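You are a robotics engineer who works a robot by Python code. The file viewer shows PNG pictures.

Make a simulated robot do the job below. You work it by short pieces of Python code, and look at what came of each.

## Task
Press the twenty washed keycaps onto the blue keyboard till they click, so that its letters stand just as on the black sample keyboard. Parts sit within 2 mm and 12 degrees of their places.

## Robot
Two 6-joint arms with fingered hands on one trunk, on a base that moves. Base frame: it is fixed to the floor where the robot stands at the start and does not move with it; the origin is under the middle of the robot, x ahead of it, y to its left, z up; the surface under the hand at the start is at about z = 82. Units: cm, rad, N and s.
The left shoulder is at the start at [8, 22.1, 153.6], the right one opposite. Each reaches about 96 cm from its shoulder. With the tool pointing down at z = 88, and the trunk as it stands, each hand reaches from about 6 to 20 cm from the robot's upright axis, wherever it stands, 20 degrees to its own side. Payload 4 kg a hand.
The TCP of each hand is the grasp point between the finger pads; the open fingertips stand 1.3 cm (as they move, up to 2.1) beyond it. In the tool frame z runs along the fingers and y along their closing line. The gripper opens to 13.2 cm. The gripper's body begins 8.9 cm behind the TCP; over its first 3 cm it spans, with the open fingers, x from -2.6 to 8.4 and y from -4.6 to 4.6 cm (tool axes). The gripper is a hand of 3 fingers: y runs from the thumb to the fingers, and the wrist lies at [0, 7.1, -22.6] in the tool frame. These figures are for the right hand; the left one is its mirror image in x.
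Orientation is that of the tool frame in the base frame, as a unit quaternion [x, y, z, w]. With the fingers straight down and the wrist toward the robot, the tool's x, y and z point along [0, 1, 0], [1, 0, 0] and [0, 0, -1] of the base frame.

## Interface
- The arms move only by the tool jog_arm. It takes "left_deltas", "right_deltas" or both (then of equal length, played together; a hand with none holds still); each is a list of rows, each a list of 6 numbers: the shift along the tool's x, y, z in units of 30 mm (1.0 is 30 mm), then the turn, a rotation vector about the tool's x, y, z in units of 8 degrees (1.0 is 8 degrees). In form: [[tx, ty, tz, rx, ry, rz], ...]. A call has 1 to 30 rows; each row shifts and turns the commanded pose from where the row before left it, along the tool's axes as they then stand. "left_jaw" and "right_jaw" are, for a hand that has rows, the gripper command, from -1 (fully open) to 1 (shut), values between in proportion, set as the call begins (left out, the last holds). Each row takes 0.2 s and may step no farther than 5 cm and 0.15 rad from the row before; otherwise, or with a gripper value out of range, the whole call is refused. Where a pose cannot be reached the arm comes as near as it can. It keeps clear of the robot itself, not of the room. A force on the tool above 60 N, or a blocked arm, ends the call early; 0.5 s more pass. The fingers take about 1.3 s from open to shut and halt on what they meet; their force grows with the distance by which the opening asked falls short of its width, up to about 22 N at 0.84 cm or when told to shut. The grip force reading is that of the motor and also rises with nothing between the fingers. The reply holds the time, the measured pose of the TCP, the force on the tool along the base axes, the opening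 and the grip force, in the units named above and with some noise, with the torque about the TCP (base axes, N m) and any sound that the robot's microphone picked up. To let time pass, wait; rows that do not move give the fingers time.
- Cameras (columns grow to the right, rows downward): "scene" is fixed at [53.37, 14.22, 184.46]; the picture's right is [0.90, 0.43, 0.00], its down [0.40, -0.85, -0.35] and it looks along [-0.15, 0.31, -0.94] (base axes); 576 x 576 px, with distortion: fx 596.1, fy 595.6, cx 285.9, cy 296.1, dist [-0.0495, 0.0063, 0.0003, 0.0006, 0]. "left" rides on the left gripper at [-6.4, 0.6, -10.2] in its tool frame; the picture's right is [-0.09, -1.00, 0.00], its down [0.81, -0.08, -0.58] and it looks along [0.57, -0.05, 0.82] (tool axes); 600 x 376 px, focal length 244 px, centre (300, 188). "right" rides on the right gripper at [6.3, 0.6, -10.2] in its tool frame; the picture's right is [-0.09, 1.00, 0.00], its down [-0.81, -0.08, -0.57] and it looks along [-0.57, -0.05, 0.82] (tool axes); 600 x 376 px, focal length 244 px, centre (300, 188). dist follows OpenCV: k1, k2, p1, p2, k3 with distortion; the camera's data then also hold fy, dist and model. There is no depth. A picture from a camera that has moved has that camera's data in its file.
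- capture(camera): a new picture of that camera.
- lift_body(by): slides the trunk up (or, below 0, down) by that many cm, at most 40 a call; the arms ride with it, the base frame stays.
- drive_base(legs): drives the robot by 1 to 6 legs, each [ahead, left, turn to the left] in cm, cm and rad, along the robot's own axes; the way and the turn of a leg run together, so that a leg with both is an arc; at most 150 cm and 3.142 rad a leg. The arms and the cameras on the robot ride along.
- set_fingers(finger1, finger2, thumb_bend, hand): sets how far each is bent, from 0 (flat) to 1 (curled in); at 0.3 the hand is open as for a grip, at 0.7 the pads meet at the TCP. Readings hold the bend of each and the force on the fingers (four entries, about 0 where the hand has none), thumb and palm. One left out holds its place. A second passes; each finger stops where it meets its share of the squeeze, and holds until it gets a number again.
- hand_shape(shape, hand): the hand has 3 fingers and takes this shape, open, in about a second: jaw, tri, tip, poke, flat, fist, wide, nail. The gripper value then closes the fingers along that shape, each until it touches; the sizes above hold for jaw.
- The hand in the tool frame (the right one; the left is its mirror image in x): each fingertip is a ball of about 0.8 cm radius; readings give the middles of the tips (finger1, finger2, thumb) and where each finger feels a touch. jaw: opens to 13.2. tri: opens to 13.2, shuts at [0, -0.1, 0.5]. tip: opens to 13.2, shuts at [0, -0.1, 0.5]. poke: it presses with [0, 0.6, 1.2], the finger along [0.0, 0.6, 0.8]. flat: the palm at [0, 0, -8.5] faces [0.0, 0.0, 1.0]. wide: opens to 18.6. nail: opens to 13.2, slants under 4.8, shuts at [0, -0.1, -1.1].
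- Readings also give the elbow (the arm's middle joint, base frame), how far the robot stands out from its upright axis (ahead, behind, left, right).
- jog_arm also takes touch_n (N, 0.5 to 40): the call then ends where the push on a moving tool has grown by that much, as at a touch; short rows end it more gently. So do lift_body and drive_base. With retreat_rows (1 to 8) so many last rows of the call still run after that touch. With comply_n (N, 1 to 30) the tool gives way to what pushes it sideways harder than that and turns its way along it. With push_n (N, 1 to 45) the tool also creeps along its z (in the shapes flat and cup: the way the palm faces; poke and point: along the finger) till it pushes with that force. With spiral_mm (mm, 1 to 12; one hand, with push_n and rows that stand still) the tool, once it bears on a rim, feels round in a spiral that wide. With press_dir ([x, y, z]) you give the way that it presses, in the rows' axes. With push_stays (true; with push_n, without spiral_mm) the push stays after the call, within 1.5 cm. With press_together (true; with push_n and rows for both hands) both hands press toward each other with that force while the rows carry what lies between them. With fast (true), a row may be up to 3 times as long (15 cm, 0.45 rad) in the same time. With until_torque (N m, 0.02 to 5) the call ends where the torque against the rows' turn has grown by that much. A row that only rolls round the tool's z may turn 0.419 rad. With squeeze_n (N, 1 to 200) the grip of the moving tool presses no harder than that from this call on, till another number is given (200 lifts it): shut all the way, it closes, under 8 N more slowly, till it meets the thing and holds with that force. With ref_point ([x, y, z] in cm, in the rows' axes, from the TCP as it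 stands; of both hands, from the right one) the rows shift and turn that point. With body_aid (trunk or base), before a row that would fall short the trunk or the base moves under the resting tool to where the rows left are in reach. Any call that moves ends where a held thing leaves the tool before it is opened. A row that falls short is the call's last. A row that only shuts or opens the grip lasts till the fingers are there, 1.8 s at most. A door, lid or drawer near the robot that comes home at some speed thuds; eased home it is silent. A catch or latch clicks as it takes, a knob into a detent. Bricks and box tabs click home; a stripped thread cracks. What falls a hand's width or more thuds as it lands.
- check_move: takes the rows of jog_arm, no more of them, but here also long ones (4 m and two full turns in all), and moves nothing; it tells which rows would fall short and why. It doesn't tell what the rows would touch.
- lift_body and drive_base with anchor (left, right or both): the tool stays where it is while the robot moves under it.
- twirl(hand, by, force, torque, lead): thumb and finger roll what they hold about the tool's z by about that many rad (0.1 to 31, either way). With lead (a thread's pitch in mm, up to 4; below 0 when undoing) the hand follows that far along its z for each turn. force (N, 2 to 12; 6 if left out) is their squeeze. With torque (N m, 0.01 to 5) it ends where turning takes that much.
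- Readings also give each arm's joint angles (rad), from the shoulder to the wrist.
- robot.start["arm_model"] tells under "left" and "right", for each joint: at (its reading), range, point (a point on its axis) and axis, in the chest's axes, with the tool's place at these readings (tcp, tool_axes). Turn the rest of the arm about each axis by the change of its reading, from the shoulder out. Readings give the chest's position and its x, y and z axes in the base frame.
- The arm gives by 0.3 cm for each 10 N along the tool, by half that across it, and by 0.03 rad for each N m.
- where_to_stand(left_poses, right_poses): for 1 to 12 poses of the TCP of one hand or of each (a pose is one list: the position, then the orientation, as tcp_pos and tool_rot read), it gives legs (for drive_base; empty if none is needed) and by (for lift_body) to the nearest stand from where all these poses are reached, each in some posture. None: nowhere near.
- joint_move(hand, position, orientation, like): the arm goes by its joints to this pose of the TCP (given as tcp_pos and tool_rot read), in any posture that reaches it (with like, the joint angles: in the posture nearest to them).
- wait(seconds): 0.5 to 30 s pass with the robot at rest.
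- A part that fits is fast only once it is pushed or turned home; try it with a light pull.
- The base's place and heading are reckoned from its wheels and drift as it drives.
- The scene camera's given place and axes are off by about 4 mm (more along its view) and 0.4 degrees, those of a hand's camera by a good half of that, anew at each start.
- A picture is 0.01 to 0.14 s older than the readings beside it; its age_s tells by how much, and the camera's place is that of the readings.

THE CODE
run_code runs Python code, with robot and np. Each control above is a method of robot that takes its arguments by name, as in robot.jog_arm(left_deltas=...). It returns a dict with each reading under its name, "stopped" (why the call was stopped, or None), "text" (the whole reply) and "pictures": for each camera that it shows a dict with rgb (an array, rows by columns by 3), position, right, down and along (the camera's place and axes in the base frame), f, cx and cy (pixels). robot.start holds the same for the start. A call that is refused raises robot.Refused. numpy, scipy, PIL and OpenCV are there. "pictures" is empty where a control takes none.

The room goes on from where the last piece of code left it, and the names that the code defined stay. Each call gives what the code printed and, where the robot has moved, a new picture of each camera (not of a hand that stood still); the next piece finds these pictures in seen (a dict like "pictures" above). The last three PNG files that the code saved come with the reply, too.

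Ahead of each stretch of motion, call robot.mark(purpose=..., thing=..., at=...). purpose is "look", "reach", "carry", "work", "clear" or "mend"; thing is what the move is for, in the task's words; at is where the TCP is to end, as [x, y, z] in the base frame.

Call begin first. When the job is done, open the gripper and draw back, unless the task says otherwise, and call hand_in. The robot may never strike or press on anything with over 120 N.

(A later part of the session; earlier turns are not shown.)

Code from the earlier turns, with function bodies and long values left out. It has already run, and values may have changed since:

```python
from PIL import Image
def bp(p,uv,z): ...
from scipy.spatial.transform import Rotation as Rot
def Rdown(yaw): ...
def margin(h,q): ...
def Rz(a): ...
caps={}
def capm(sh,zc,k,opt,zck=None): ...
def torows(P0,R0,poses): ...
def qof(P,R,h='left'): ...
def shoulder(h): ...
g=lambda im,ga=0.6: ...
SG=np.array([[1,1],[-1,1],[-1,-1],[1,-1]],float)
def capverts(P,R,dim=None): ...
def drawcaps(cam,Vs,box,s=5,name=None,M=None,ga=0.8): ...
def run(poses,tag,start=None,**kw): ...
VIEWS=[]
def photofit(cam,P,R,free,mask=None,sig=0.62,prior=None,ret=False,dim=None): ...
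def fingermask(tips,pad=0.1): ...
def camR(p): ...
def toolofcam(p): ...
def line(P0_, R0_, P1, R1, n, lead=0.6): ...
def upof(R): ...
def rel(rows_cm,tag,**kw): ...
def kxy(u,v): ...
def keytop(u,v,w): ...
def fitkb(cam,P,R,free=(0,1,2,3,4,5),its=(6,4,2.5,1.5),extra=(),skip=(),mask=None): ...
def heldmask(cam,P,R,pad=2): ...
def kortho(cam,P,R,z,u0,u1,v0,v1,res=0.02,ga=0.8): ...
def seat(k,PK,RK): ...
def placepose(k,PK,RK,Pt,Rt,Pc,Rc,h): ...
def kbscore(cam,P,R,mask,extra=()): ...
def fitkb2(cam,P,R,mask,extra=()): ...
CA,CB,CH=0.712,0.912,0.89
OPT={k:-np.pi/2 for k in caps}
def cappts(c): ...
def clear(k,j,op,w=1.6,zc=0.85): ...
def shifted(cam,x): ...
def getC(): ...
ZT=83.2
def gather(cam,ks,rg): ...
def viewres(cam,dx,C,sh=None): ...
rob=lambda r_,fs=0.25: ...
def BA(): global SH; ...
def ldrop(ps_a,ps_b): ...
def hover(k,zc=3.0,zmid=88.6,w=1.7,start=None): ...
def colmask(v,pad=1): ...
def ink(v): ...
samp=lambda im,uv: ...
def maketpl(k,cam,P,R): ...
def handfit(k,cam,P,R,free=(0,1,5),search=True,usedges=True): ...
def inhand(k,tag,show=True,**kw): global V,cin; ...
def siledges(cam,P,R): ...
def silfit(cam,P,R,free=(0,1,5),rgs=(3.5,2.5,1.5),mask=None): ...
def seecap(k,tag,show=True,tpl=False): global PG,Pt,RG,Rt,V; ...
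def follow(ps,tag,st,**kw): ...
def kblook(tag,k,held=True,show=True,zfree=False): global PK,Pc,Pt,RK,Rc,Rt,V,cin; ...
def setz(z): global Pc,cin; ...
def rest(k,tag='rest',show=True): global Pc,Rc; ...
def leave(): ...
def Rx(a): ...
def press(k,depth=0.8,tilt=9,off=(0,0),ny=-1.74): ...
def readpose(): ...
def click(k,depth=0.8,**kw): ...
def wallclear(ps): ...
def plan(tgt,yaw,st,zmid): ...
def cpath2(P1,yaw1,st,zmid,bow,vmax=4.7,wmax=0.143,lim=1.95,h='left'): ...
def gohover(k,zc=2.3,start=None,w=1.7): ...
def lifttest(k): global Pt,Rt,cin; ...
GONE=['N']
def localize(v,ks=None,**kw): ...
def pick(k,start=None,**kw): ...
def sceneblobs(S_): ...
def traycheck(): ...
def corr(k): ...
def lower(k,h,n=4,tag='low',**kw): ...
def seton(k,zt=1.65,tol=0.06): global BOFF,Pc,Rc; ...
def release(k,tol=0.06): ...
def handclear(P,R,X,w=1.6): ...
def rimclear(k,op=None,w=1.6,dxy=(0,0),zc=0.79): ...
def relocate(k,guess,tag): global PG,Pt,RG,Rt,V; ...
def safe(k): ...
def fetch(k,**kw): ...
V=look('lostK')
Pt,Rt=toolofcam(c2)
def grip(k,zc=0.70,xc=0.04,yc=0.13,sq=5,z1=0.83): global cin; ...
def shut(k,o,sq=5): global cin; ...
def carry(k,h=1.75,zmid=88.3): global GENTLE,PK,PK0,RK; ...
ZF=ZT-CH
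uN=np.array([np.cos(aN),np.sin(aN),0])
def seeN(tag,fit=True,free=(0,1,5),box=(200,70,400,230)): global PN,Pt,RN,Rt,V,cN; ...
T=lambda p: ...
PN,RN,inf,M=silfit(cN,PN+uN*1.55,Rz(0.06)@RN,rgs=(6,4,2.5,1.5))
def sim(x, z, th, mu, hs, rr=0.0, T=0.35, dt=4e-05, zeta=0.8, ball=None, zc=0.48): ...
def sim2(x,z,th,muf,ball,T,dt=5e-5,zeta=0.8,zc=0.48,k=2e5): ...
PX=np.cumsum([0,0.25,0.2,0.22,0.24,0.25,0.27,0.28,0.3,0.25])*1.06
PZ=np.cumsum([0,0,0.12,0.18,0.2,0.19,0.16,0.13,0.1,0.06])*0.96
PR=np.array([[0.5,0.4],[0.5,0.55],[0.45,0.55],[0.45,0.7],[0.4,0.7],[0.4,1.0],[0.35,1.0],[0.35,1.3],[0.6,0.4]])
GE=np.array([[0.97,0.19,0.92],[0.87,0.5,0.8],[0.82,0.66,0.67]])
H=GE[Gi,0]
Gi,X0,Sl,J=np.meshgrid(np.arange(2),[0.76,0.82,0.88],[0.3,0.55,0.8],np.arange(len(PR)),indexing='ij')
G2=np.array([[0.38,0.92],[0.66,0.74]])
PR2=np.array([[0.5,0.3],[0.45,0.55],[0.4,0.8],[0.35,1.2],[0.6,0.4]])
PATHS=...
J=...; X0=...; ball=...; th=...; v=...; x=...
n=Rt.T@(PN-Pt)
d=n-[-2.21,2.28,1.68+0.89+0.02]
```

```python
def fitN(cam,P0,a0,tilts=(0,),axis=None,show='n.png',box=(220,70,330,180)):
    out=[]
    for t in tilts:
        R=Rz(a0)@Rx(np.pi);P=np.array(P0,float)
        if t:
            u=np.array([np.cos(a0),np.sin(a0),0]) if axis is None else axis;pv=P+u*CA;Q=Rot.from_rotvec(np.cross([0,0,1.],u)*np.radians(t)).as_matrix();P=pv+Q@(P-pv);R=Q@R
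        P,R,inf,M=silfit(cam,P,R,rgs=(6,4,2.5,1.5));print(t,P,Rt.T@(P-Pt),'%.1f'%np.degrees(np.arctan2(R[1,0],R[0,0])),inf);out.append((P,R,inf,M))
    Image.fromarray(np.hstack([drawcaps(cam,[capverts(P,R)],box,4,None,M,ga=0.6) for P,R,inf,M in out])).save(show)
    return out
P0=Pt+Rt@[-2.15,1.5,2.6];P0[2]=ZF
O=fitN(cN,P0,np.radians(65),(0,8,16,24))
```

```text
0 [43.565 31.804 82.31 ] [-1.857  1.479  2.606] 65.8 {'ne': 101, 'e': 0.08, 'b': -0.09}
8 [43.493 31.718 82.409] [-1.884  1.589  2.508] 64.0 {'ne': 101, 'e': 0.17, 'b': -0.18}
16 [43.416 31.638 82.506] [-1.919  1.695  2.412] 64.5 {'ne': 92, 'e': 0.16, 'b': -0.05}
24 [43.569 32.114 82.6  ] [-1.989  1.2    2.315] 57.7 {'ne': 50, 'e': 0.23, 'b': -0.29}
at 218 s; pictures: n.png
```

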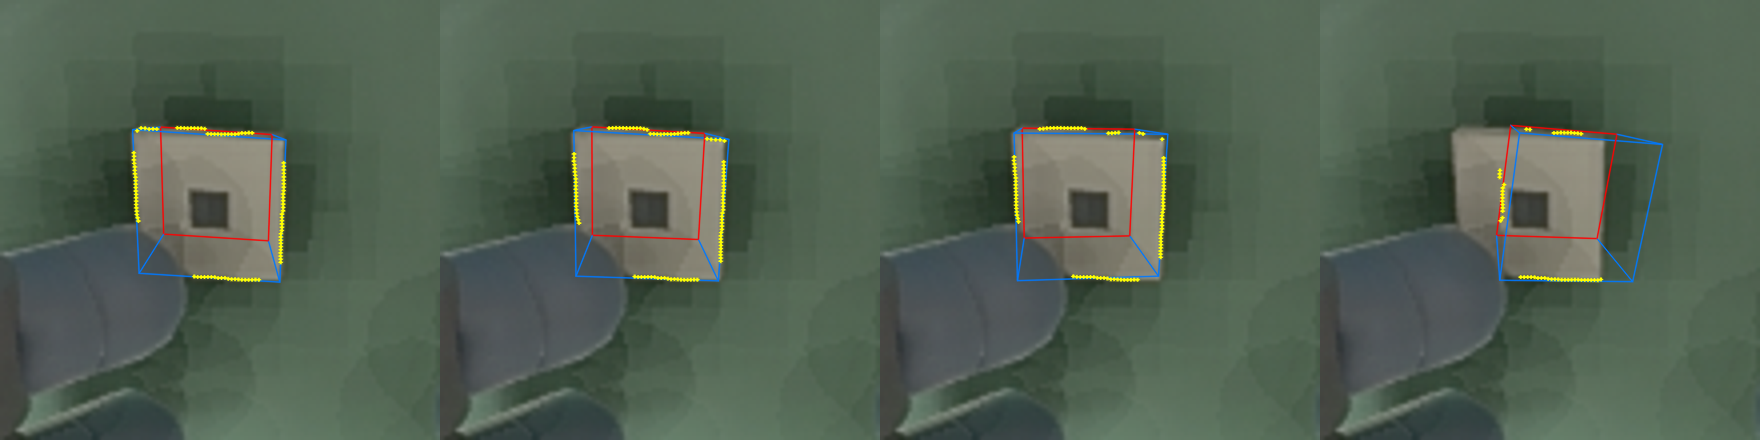

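```python
PN,RN=O[0][:2]
v=[v for v in VIEWS if v['tag']=='rollN'][-1];c_=shifted(v,v['dx'])
O2=fitN(c_,[42.86,31.33,ZF],np.radians(65),(0,5,10,15,20))
Image.fromarray(g(V['rgb'],0.55)[100:230,170:400]).resize((1380,780),Image.BICUBIC).save('g.png')
```

```text
0 [42.862 31.332 82.31 ] [-2.283  2.21   2.612] 65.6 {'ne': 76, 'e': 0.26, 'b': 0.04}
5 [42.813 31.273 82.372] [-2.302  2.285  2.551] 65.6 {'ne': 80, 'e': 0.22, 'b': 0.04}
10 [42.769 31.218 82.434] [-2.318  2.354  2.489] 65.1 {'ne': 76, 'e': 0.12, 'b': 0.07}
15 [42.728 31.172 82.494] [-2.335  2.414  2.429] 64.3 {'ne': 76, 'e': 0.07, 'b': 0.08}
20 [42.69  31.134 82.554] [-2.352  2.464  2.37 ] 63.5 {'ne': 78, 'e': 0.09, 'b': 0.08}
at 218 s; pictures: g.png
```

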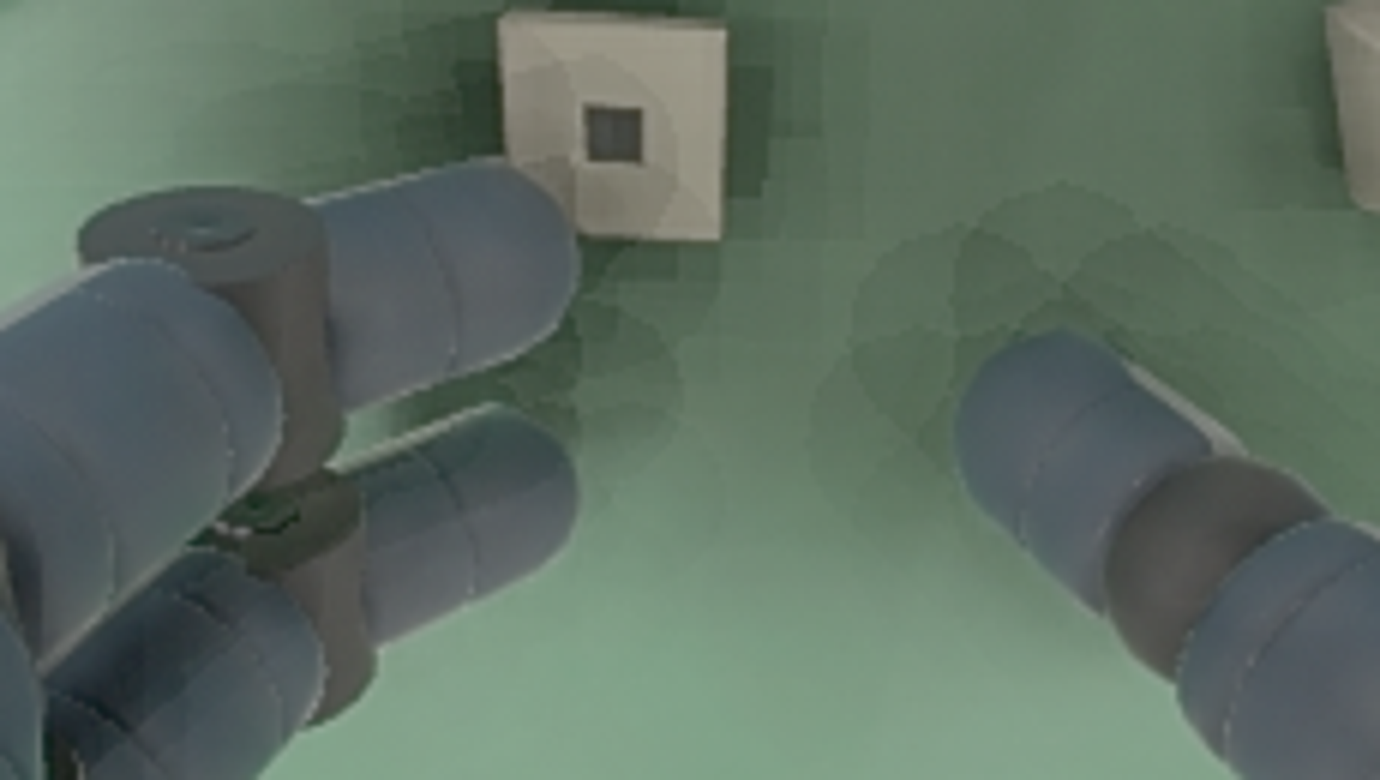

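```python
PR=np.array([[0.5,0.4],[0.5,0.55],[0.45,0.55],[0.45,0.7],[0.4,0.7],[0.4,1.0],[0.35,1.3],[0.6,0.4],[0.6,0.6]])
# check the pairs against the stroke as driven, then try longer strokes
J=np.arange(len(PR));v=2.5
def ball(t):
    d=t*v;u=v*(d<PX[-1]);bx=-1.77+min(d,PX[-1]);bz=1.03+np.interp(d,PX,PZ)+0*J;uz=u*(np.interp(d+0.01,PX,PZ)-np.interp(d,PX,PZ))/0.01
    return [(bx,bz,0.8,u,uz,PR[J,1]),(bx+0.02,bz-0.95,0.05,u,uz,PR[J,1])]
x,z,th=sim2(0*J,0.48,0,PR[J,0],ball,1.15);print(np.round(th),np.round(x,2))
H0,Sl,Top,J=np.meshgrid([0.3,0.55,0.7],[0.35,0.55,0.8,1.1],[1.35,1.5],np.arange(len(PR)),indexing='ij');v=3.0
def ball(t):
    d=min(t*v,3.9);u=v*(t*v<3.9);nx=-0.97-np.sqrt(np.maximum(0.64-(H0+0.95-0.89)**2,0))+d;up=np.clip((d-0.15)*Sl,0,Top-H0);uz=u*Sl*(up>0)*(up<Top-H0)
    return [(nx,H0+up+0.95,0.8,u,uz,PR[J,1]),(nx+0.02,H0+up,0.05,u,uz,PR[J,1])]
x,z,th=sim2(0*H0,0.48,0,PR[J,0],ball,1.5,dt=6e-5)
for i in range(3):print(H0[i].mean());print(np.round(th[i]).reshape(4,-1).astype(int))
```

```text
[-0. 10. -0. -0. -0. -0. -0. 12. 77.] [1.46 1.52 1.49 1.47 1.51 1.5  1.52 1.5  1.61]
0.3
[[20 24 19 22  0 20 18 25 25 38 38 36 34 26 31 28 39 39]
 [23 23 19 20  0 18  0 25 25 77 77 77 37 29 32 27 77 78]
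 [ 0  0  0  0  0  0  0  0  0  0  0  0  0  0  0  0  0  0]
 [ 0  0  0  0  0  0  0  0  0  0  0  0  0  0  0  0  0  0]]
0.5499999999999999
[[21 25 19 22  0 20 18 25 25 77 77 64 38 28 34 29 77 71]
 [25 24 20 21  0 18  0 25 25 77 87 79 53 31 33 28 84 89]
 [ 0  0  0  0  0  0  0  0  0  0  0  0  0  0  0  0  0  0]
 [ 0  0  0  0  0  0  0  0  0  0  0  0  0  0  0  0  0  0]]
0.7000000000000001
[[ 22  25  19  23   0  20  18  25  25  77  78  77  58  29  35  30  77  79]
 [ 25  25  21  22  -1  19   0  25  25  77  96  86  77  33  35  29  92  99]
 [ 25  25  21  21   0  17   0  25  25  83 110  98  70  32  33  26 104 112]
 [ 25  22  18  18   0   0   0  25  25  87 105   0   0   0   0   0 110 118]]
at 218 s; pictures: none, as the robot has not moved
```

```python
robot.mark(purpose='mend',thing='keycap N (roll it over)',at=[float(x) for x in Pt+Rt@[-0.73,-2.2,-0.75]])
rows=[[-0.05,0.2,0],[-0.35,0.15,0.06],[-0.28,0,0.09],[-0.05,-0.1,0.04],[0,-0.22,0],[0,-0.2,0],[0,-0.22,-0.08],[0,-0.24,-0.13],[0,-0.25,-0.14],[0,-0.25,-0.14],[0,-0.25,-0.14],[0,-0.25,-0.13],[0,-0.27,-0.1],[0,-0.28,-0.06],[0,-0.25,-0.02]]
r=rel(rows,'roll2N',touch_n=6);seeN('roll2N',fit=False,box=(200,50,400,210))
```

```text
t 221.4 stop None pos [46.37, 34.93, 85.8] yaw -115.9 F [0.2, -0.1, 0.8] open 3.06 grip 0.1 ff [0.1, 0.0, 0.0, 0.1, 0.1, 0.1]
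    tips [[-1.22, 2.38, 0.47], [1.28, 2.3, 0.54], [0.06, -2.49, 0.39]] touch None 
roll2N dx [-0.039  0.042 -0.049 -0.    -0.     0.001] 295 0.19 N [43.565 31.804 82.31 ] 65.8 [ 0. -0. -1.] in tool [-1.084  3.907  3.393] None tips [-1.22  2.38  0.47  1.28  2.3   0.54  0.06 -2.49  0.39]
at 221 s; pictures: scene, left, n.png
```

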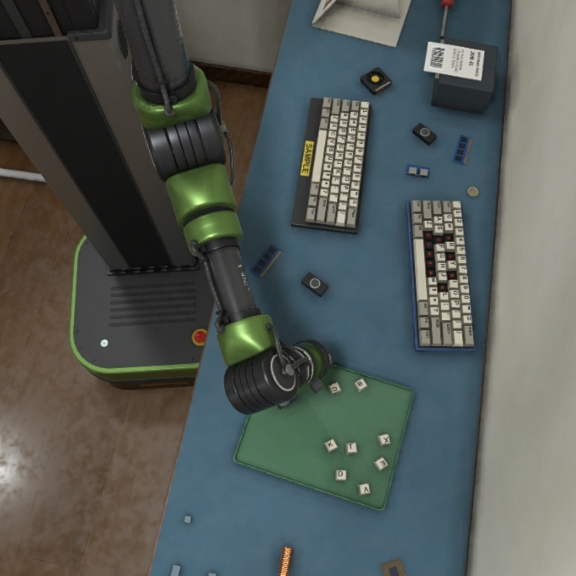

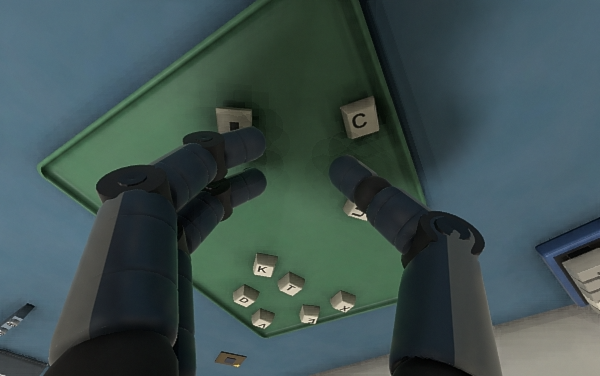

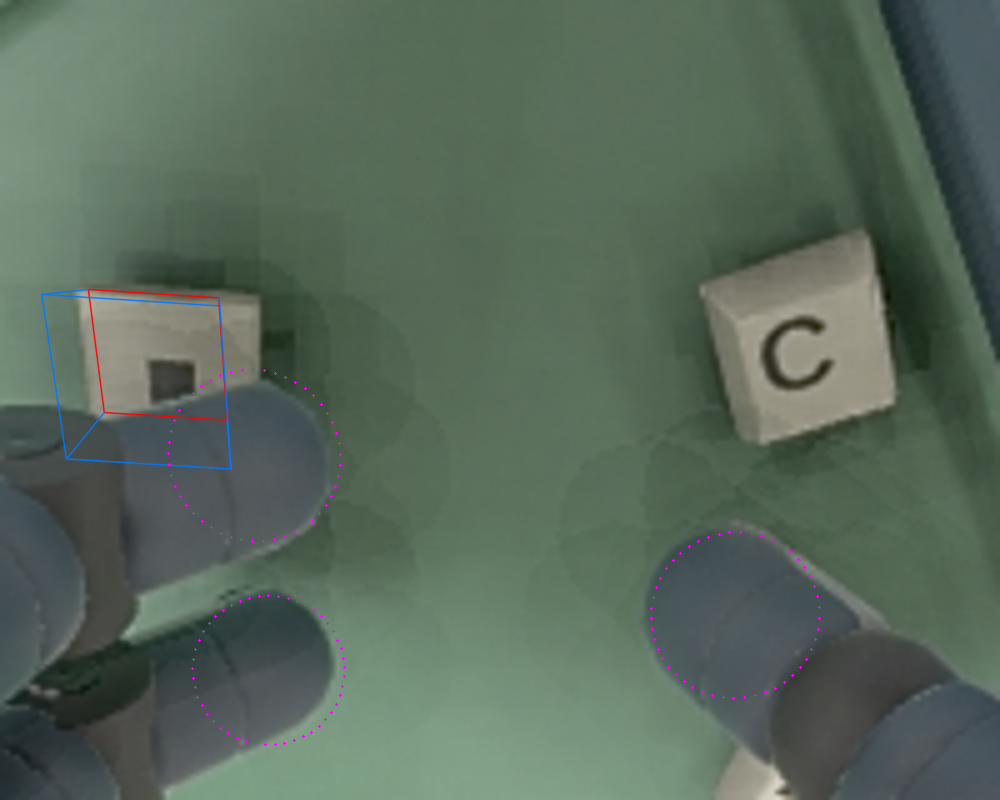

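```python
O=fitN(cN,PN+uN*0.4,np.radians(65),(0,),box=(200,70,310,180));PN,RN=O[0][:2]
a0=np.arctan2(RN[1,0],RN[0,0]);aN=a0-np.pi/2;uN=np.array([np.cos(aN),np.sin(aN),0]);F2=np.array([1.27,2.43,0.72])
R1=Rdown(aN+np.pi);tgt=PN-1.82*uN+[0,0,2.3]-R1@F2
ps=line(Pt,Rt,tgt,R1,14);a=np.array(torows(Pt,Rt,ps));print(np.degrees(aN),tgt,np.linalg.norm(a[:,3:],axis=1).max()*0.1396,min(margin('left',qof(p,R)) for p,R in ps))
```

```text
0 [43.755 32.116 82.31 ] [-1.05   3.543  3.39 ] 64.2 {'ne': 55, 'e': 0.12, 'b': 0.09}
-25.82349749765594 [44.857 32.994 85.33 ] 0.25617430544772724 0.24431889577816568
at 221 s; pictures: n.png
```

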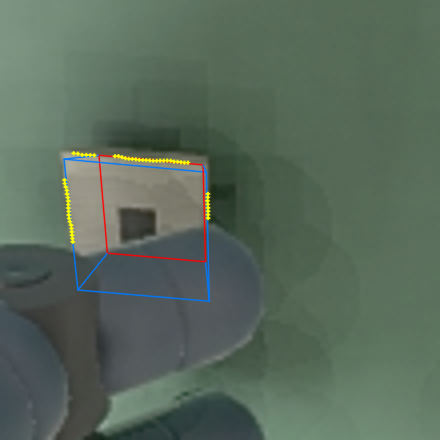

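```python
ps=line(Pt,Rt,tgt,R1,16,lead=1.0);print(np.linalg.norm(np.array(torows(Pt,Rt,ps))[:,3:],axis=1).max()*0.1396)
robot.mark(purpose='mend',thing='keycap N (roll it over)',at=[float(x) for x in tgt-[0,0,1.3]])
r=run(ps,'turnN',start=(Pt,Rt));seeN('turnN',box=(200,100,400,260))
```

```text
0.1340285212111668
t 224.9 stop None pos [44.97, 33.16, 85.42] yaw 154.2 F [0.1, 0.0, -0.1] open 3.06 grip 0.0 ff [0.0, 0.1, 0.1, 0.1, 0.1, 0.1]
turnN dx [ 0.019 -0.16  -0.112 -0.     0.    -0.002] 342 0.18 N [43.595 32.187 82.31 ] 64.1 [ 0. -0. -1.] in tool [1.315 0.794 3.13 ] {'ne': 83, 'e': 0.12, 'b': 0.16} tips [-1.22  2.38  0.47  1.28  2.3   0.54  0.06 -2.49  0.39]
at 225 s; pictures: scene, left, n.png
```

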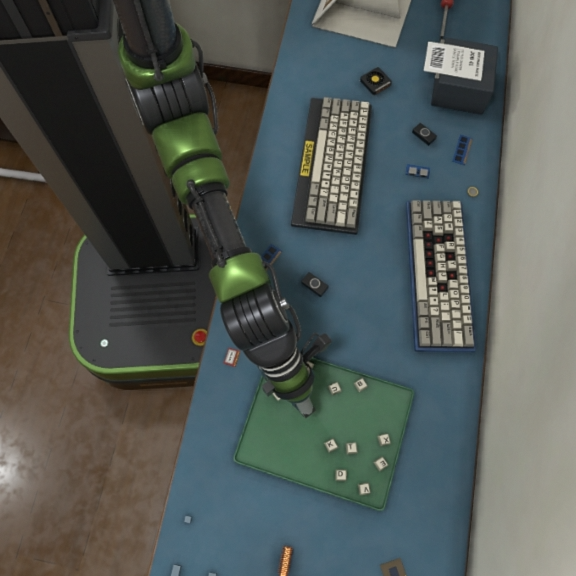

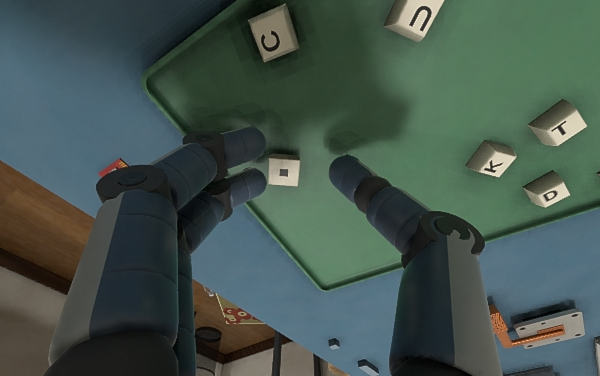

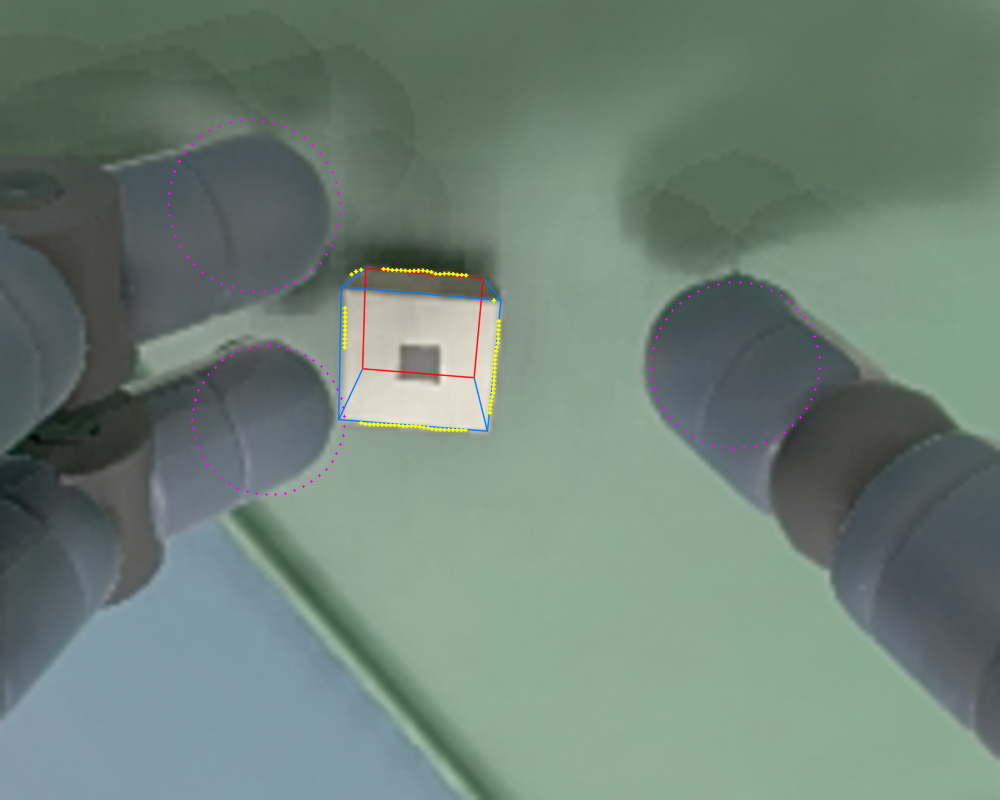

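```python
robot.mark(purpose='mend',thing='keycap N (roll it over)',at=[float(x) for x in Pt+Rt@[0,-3.4,-0.2]])
rows=[[0.02,0.15,0.35],[0.02,0.05,0.5],[0,0,0.42],[0,0,0.2],[0,-0.08,0.02],[0,-0.14,0],[0,-0.16,0],[0,-0.2,-0.1]]+[[0,-0.24,-0.155]]*8+[[0,-0.25,-0.13],[0,-0.26,-0.1],[0,-0.27,-0.07],[0,-0.25,-0.03],[0,-0.15,0]]
r=rel(rows,'roll3N',touch_n=7);seeN('roll3N',fit=False,box=(200,100,400,260))
```

```text
t 229.5 stop None pos [48.11, 31.53, 85.58] yaw 154.2 F [-0.4, -0.4, -0.7] open 3.06 grip 0.2 ff [0.0, 0.0, 0.1, 0.0, 0.1, 0.0]
    tips [[-1.22, 2.38, 0.47], [1.28, 2.3, 0.54], [0.06, -2.49, 0.39]] touch None 
roll3N dx [-0.045 -0.23  -0.098 -0.002 -0.003 -0.002] 330 0.18 N [43.595 32.187 82.31 ] 64.1 [ 0. -0. -1.] in tool [1.203 4.273 3.24 ] None tips [-1.22  2.38  0.47  1.28  2.3   0.54  0.06 -2.49  0.39]
at 229 s; pictures: scene, left, n.png
```

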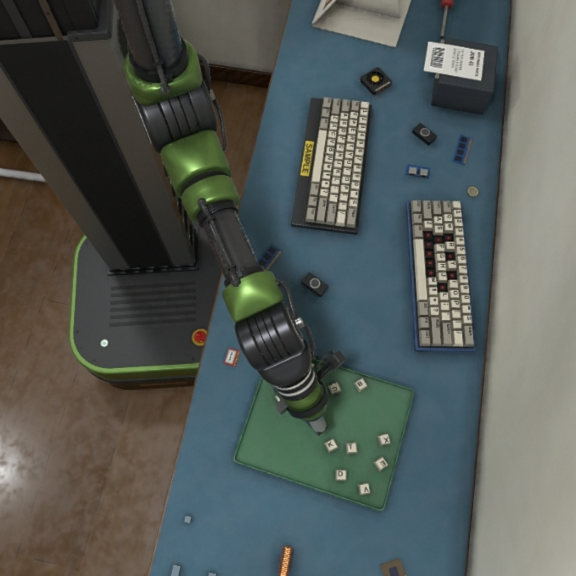

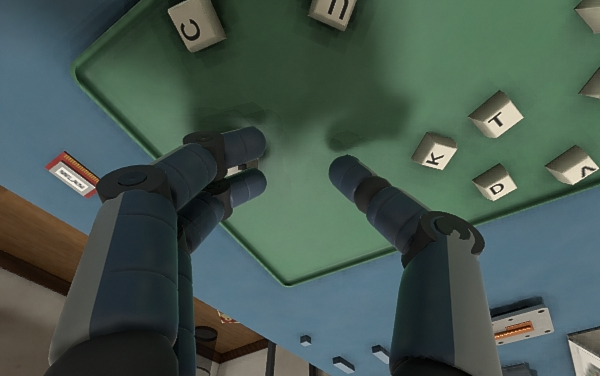

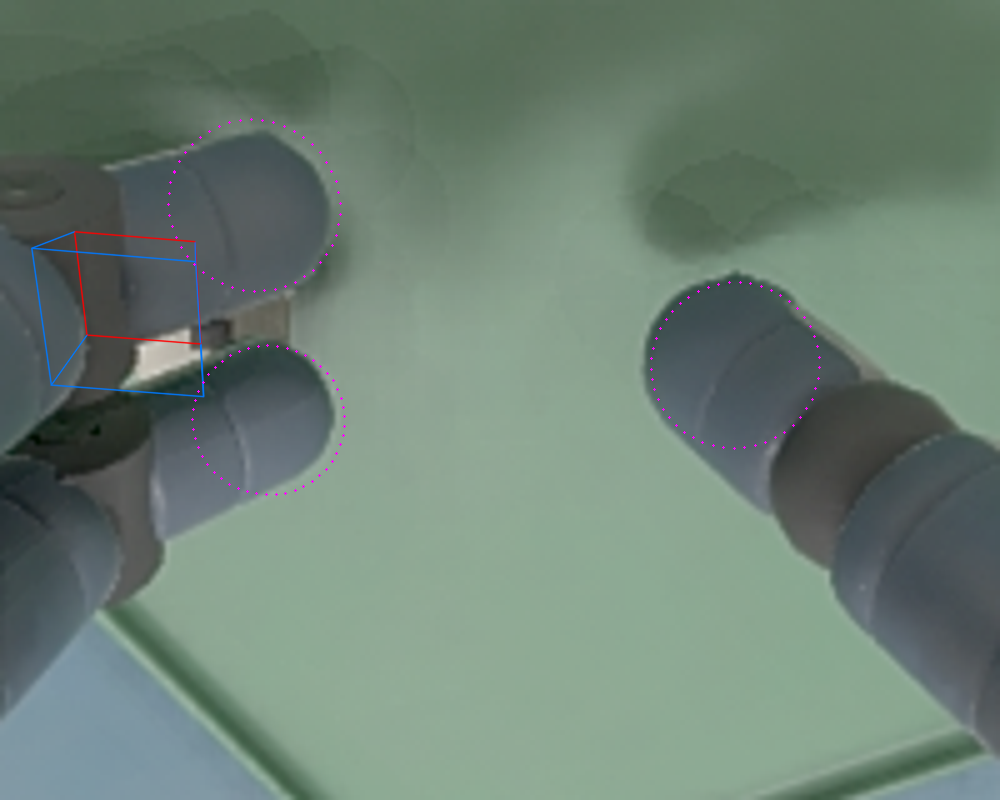

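```python
def hole(P,R,h=0.245): return P+np.c_[SG*h,np.full(4,-CH)]@R.T
v=[v for v in VIEWS if v['tag']=='turnN'][-1];c_=shifted(v,v['dx'])
ims=[drawcaps(c_,[capverts(PN,RN),hole(PN,RN)],(255,140,315,200),12,None,ga=0.7)]
P=PN+uN*1.07;P1,R1_,inf,M=silfit(cN,P,RN,free=(0,1),rgs=(3,2,1.5));print(Rt.T@(P-Pt),Rt.T@(P1-Pt),inf)
ims.append(drawcaps(cN,[capverts(P,RN),hole(P,RN)],(213,137,273,197),12,None,M,ga=0.7))
Image.fromarray(np.hstack(ims)).save('n.png')
```

```text
[1.199 3.203 3.239] [1.199 3.292 3.239] {'ne': 4, 'e': 0.01, 'b': -0.0}
at 229 s; pictures: n.png
```

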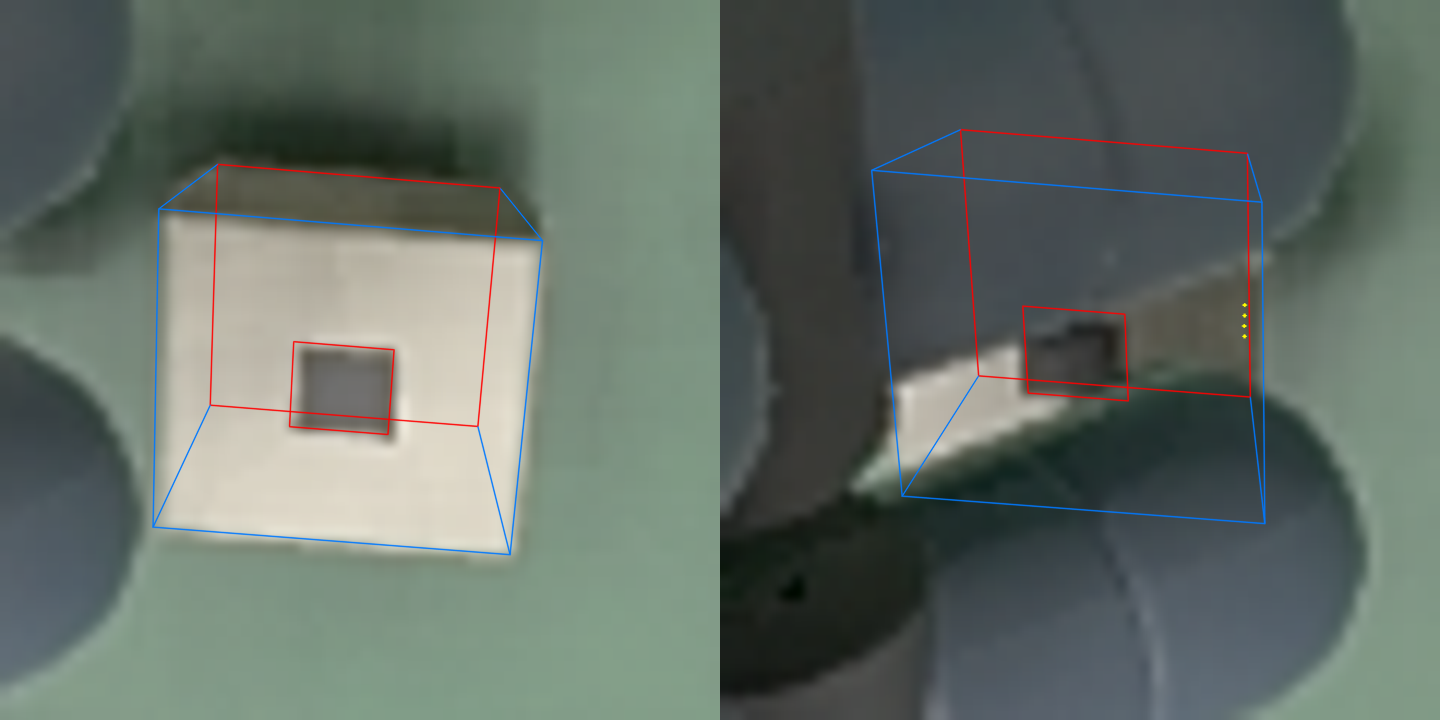

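```python
PN=PN+uN*1.05
robot.mark(purpose='mend',thing='keycap N (tip it onto its side)',at=[float(x) for x in Pt+Rt@[-1.95,0.83,1.5]])
r=rel([[-0.35,0.26,0.05],[-0.5,0.37,0.15],[-0.27,0.2,0.25],[0,0,0.18],[0,0,0.07],[0,0,0.04]],'on2N',touch_n=2)
seeN('on2N',fit=False,box=(200,100,400,260))
```

```text
t 230.9 stop None pos [47.78, 32.95, 85.02] yaw 154.2 F [-0.6, -0.3, 1.2] open 3.06 grip 0.0 ff [0.1, 0.5, 0.0, 0.0, 0.0, 0.0]
    tips [[-1.22, 2.38, 0.47], [1.28, 2.3, 0.54], [0.06, -2.49, 0.39]] touch [None, [1.6, 2.35, 1.48], None] 
on2N dx [-0.026 -0.107 -0.05  -0.    -0.001 -0.002] 414 0.2 N [44.54 31.73 82.31] 64.1 [ 0. -0. -1.] in tool [2.389 2.413 2.555] None tips [-1.22  2.38  0.47  1.28  2.3   0.54  0.06 -2.49  0.39]
at 231 s; pictures: scene, left, n.png
```

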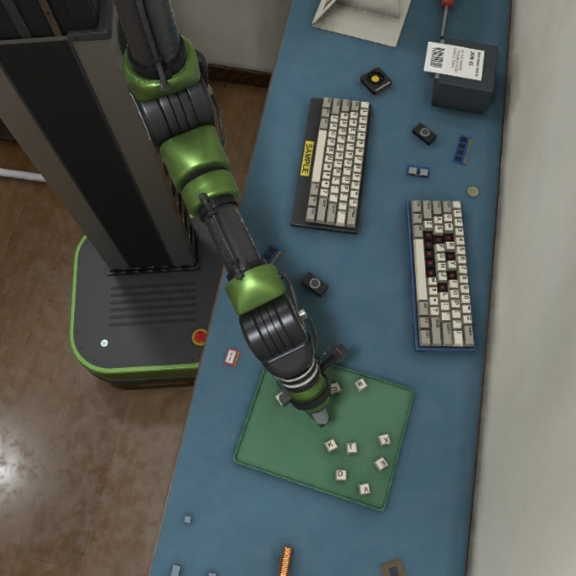

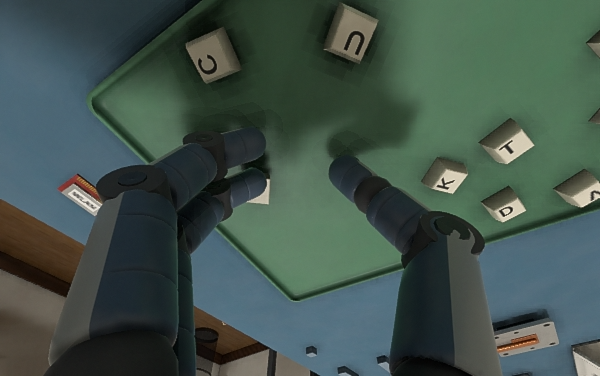

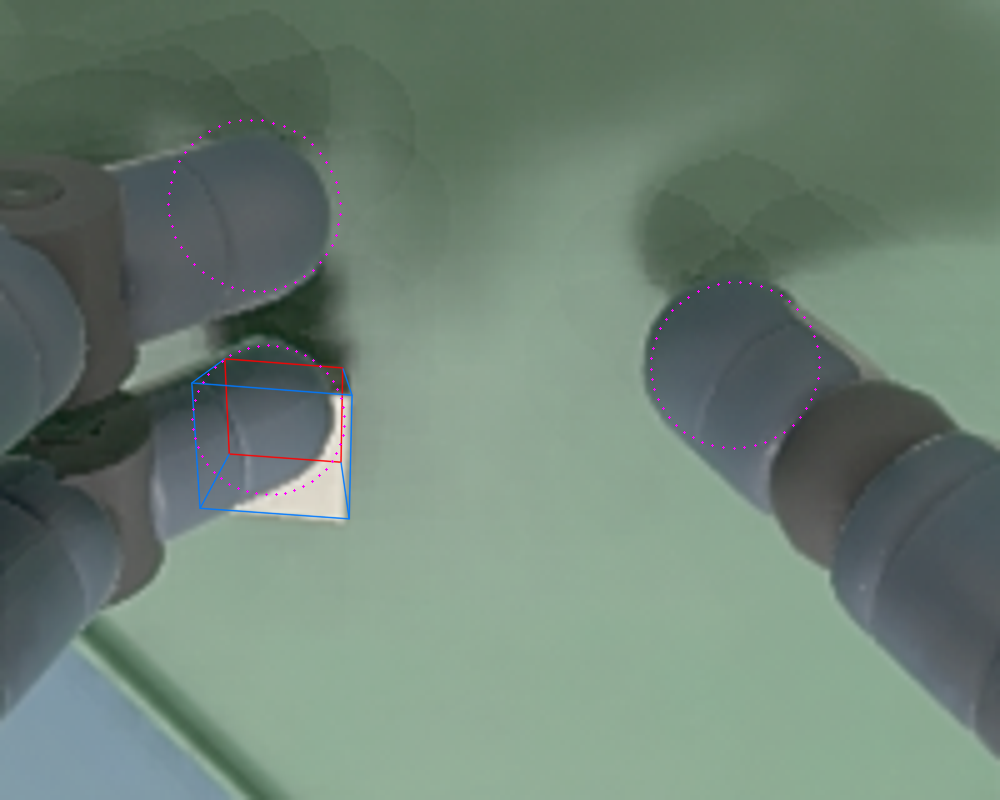

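```python
PA=np.array([[0,0],[0.07,0.015],[0.17,0.04],[0.28,0.09],[0.39,0.16],[0.5,0.26],[0.6,0.38],[0.69,0.51],[0.76,0.64],[0.83,0.76],[0.95,0.81],[1.15,0.8],[1.35,0.74]])
rows=[[-a,0,b] for a,b in np.diff(PA,axis=0)]
r=rel(rows,'tipN',touch_n=6);seeN('tipN',fit=False,box=(200,100,400,260))
```

```text
t 233.9 stop None pos [48.36, 34.27, 84.12] yaw 154.2 F [0.3, 0.5, -0.7] open 3.06 grip 0.1 ff [0.0, 0.0, 0.1, 0.0, 0.0, 0.2]
    tips [[-1.22, 2.38, 0.47], [1.16, 2.46, 0.52], [0.06, -2.49, 0.39]] touch None 
tipN dx [ 0.002 -0.247 -0.086 -0.002 -0.002 -0.002] 344 0.2 N [44.54 31.73 82.31] 64.1 [ 0. -0. -1.] in tool [3.738 2.425 1.734] None tips [-1.22  2.38  0.47  1.16  2.46  0.52  0.06 -2.49  0.39]
at 234 s; pictures: scene, left, n.png
```

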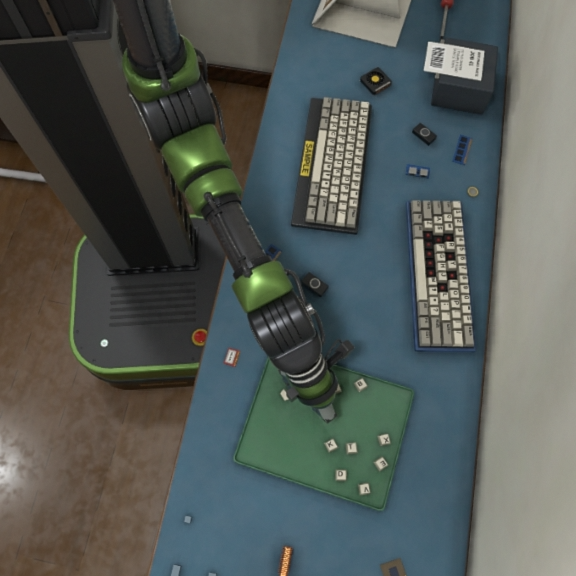

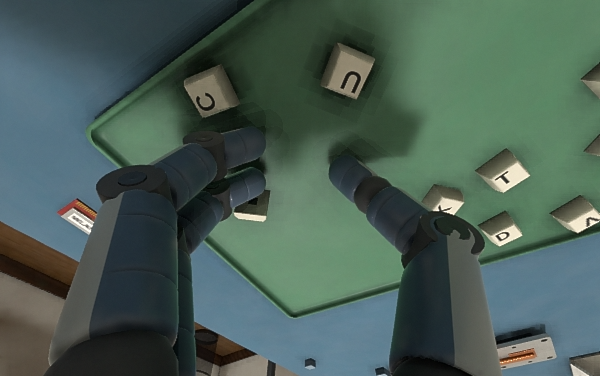

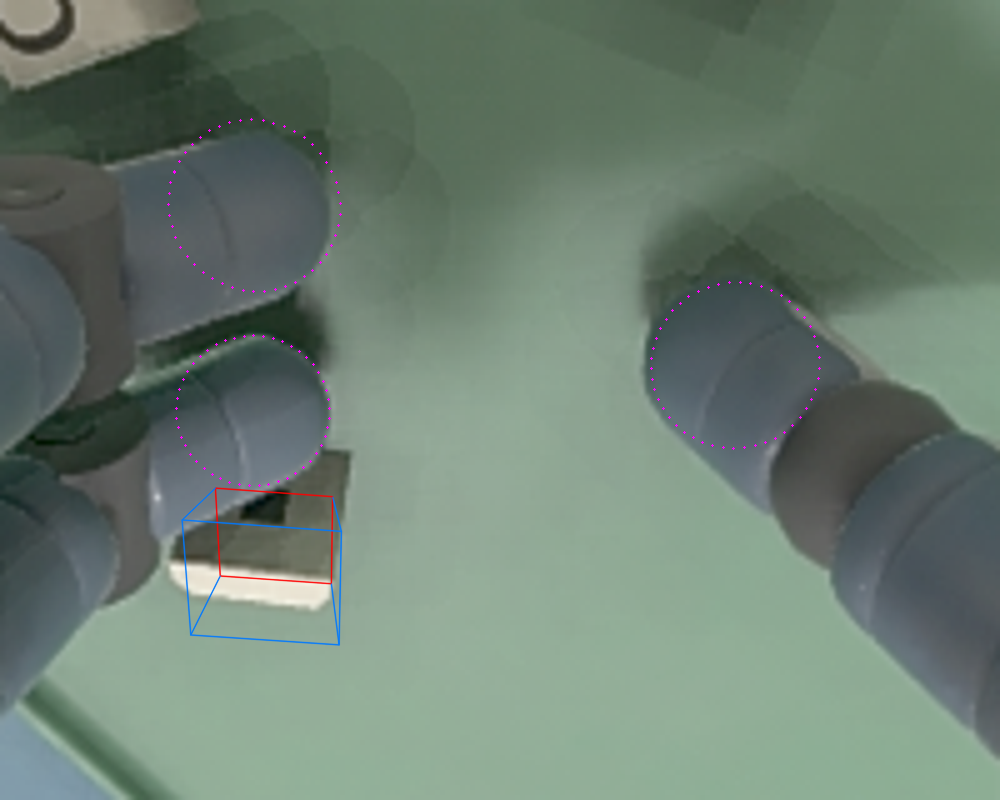

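```python
a0=np.radians(64.1);u64=np.array([np.cos(a0),np.sin(a0),0])
O=fitN(cN,PN,a0,(77.3,),axis=u64,box=(215,165,295,245));Ps,Rs_=O[0][:2]
Vs=capverts(Ps,Rs_);print((Vs-Pt)@Rt)
Image.fromarray(np.hstack([drawcaps(cN,[Vs],(215,165,295,245),10,None,O[0][3],ga=0.6)])).save('n.png')
```

```text
77.3 [44.698 32.042 83.005] [3.389 2.422 1.039] 59.5 {'ne': 33, 'e': 0.14, 'b': 0.04}
[[ 3.288  1.698  1.732]
 [ 3.603  1.726  0.343]
 [ 3.491  3.145  0.346]
 [ 3.175  3.118  1.734]
 [ 2.394  1.427  1.728]
 [ 2.799  1.462 -0.05 ]
 [ 2.655  3.281 -0.047]
 [ 2.25   3.245  1.732]]
at 234 s; pictures: n.png
```

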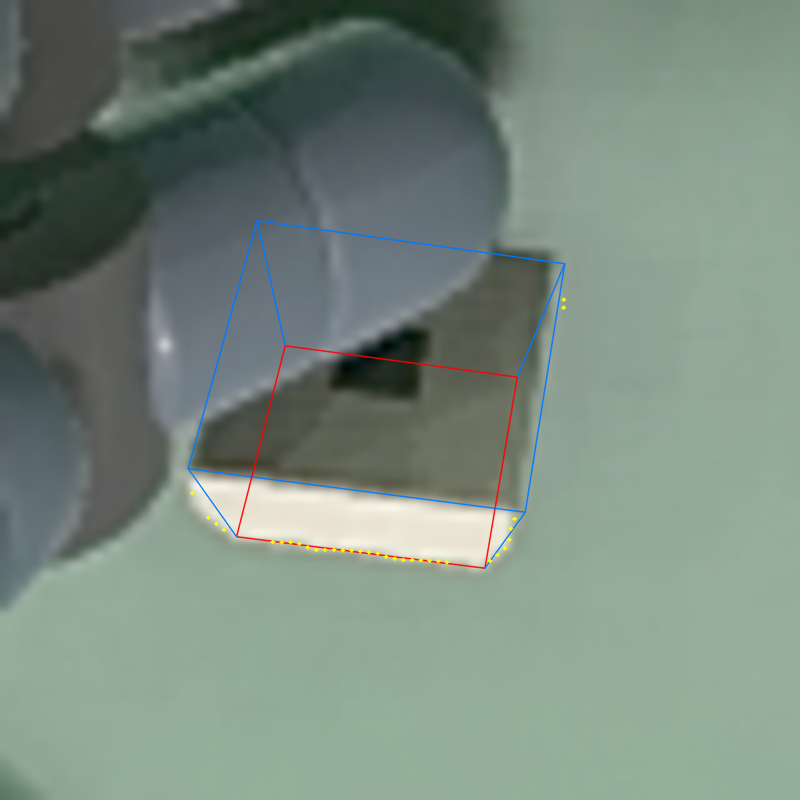

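```python
PA=np.array([(0,0),(0,-0.6),(0.15,-1.5),(0.6,-2.1),(1.7,-2.25),(3.1,-2.25),(4.4,-2.15),(5.3,-1.75),(5.7,-1.05),(5.78,-0.5),(5.78,-0.22),(5.68,-0.19),(5.5,-0.2),(5.3,-0.27),(5.08,-0.39),(4.85,-0.52),(4.62,-0.65),(4.38,-0.77),(4.13,-0.88),(3.87,-0.97),(3.62,-1.05),(3.45,-1.2)])
rows=[[a,0,b] for a,b in np.diff(PA,axis=0)]
robot.mark(purpose='mend',thing='keycap N (topple it upright)',at=[float(x) for x in Pt+Rt@[3.45,0,-1.2]])
r=rel(rows,'toppleN');seeN('toppleN',fit=False,box=(200,50,400,210))
```

```text
t 238.4 stop None pos [46.97, 31.16, 85.3] yaw 154.2 F [0.9, 0.1, -0.7] open 3.06 grip 0.2 ff [0.1, 0.0, 0.0, 0.0, 0.0, 0.0]
    tips [[-1.22, 2.38, 0.47], [1.16, 2.46, 0.52], [0.06, -2.49, 0.39]] touch None 
toppleN dx [ 0.01  -0.262 -0.146 -0.003 -0.    -0.003] 243 0.16 N [44.54 31.73 82.31] 64.1 [ 0. -0. -1.] in tool [0.245 2.487 2.855] None tips [-1.22  2.38  0.47  1.16  2.46  0.52  0.06 -2.49  0.39]
at 238 s; pictures: scene, left, n.png
```

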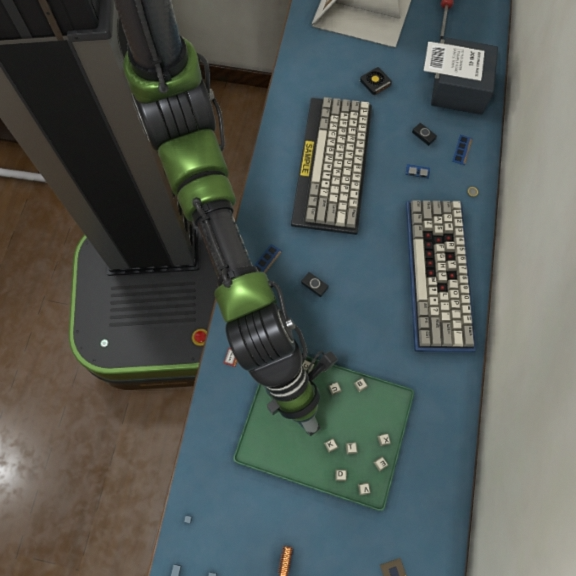

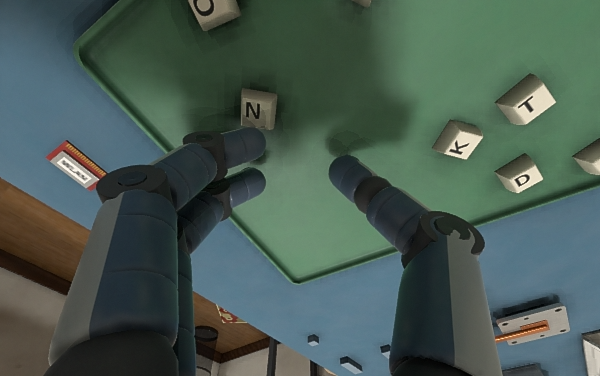

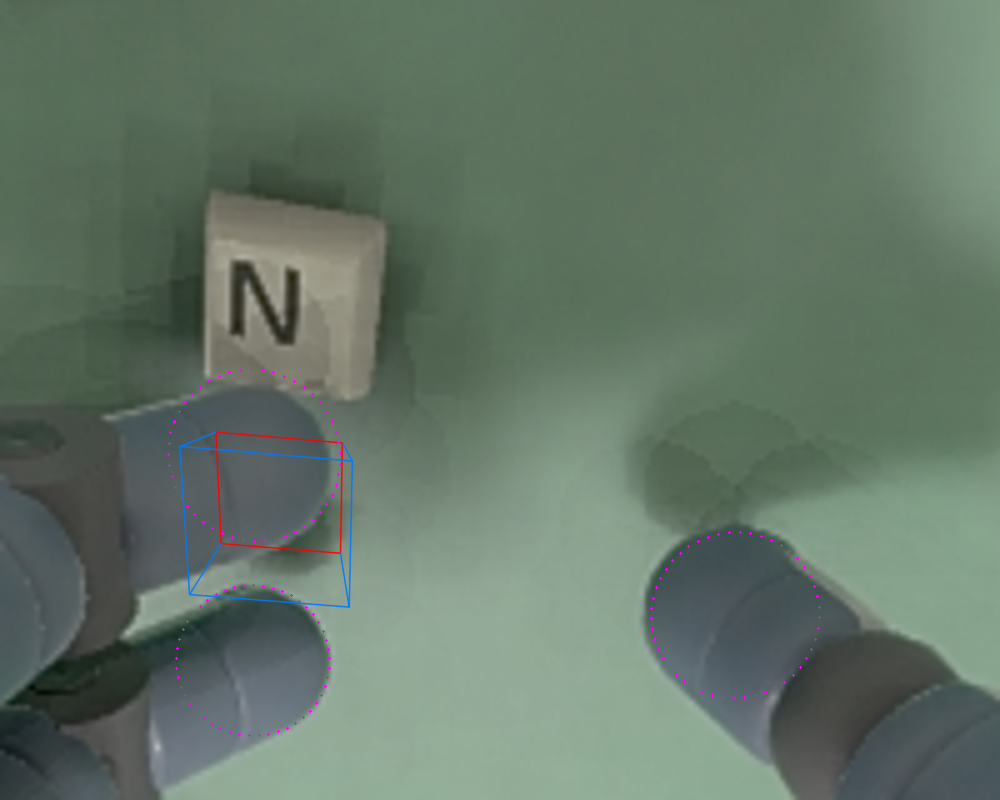

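```python
P0=bp(cN,[(200+282/5,50+320/5)],ZT)[0]
PG,RG,inf,M=silfit(cN,P0,Rz(np.radians(60)),rgs=(6,4,2.5,1.5));print(PG,np.degrees(upof(RG)),inf)
drawcaps(cN,[capverts(PG,RG)],(200,50,330,180),6,'n.png',M,ga=0.6)
caps['N'].update(x=PG[0],y=PG[1],up=upof(RG));GONE.remove('N');OPT['N']=-np.pi
print(safe('N'),rimclear('N',zc=0.72),clear('N','C',OPT['N'],zc=0.72),capm(shoulder('left')[:2],153.5,'N',OPT['N']))
```

```text
[45.713 33.763 83.2  ] 59.99823300115213 {'ne': 93, 'e': 0.08, 'b': 0.08}
N pick clearance 1.03
True 2.839302562174101 0.991979887019711 0.2966223914909385
at 238 s; pictures: n.png
```

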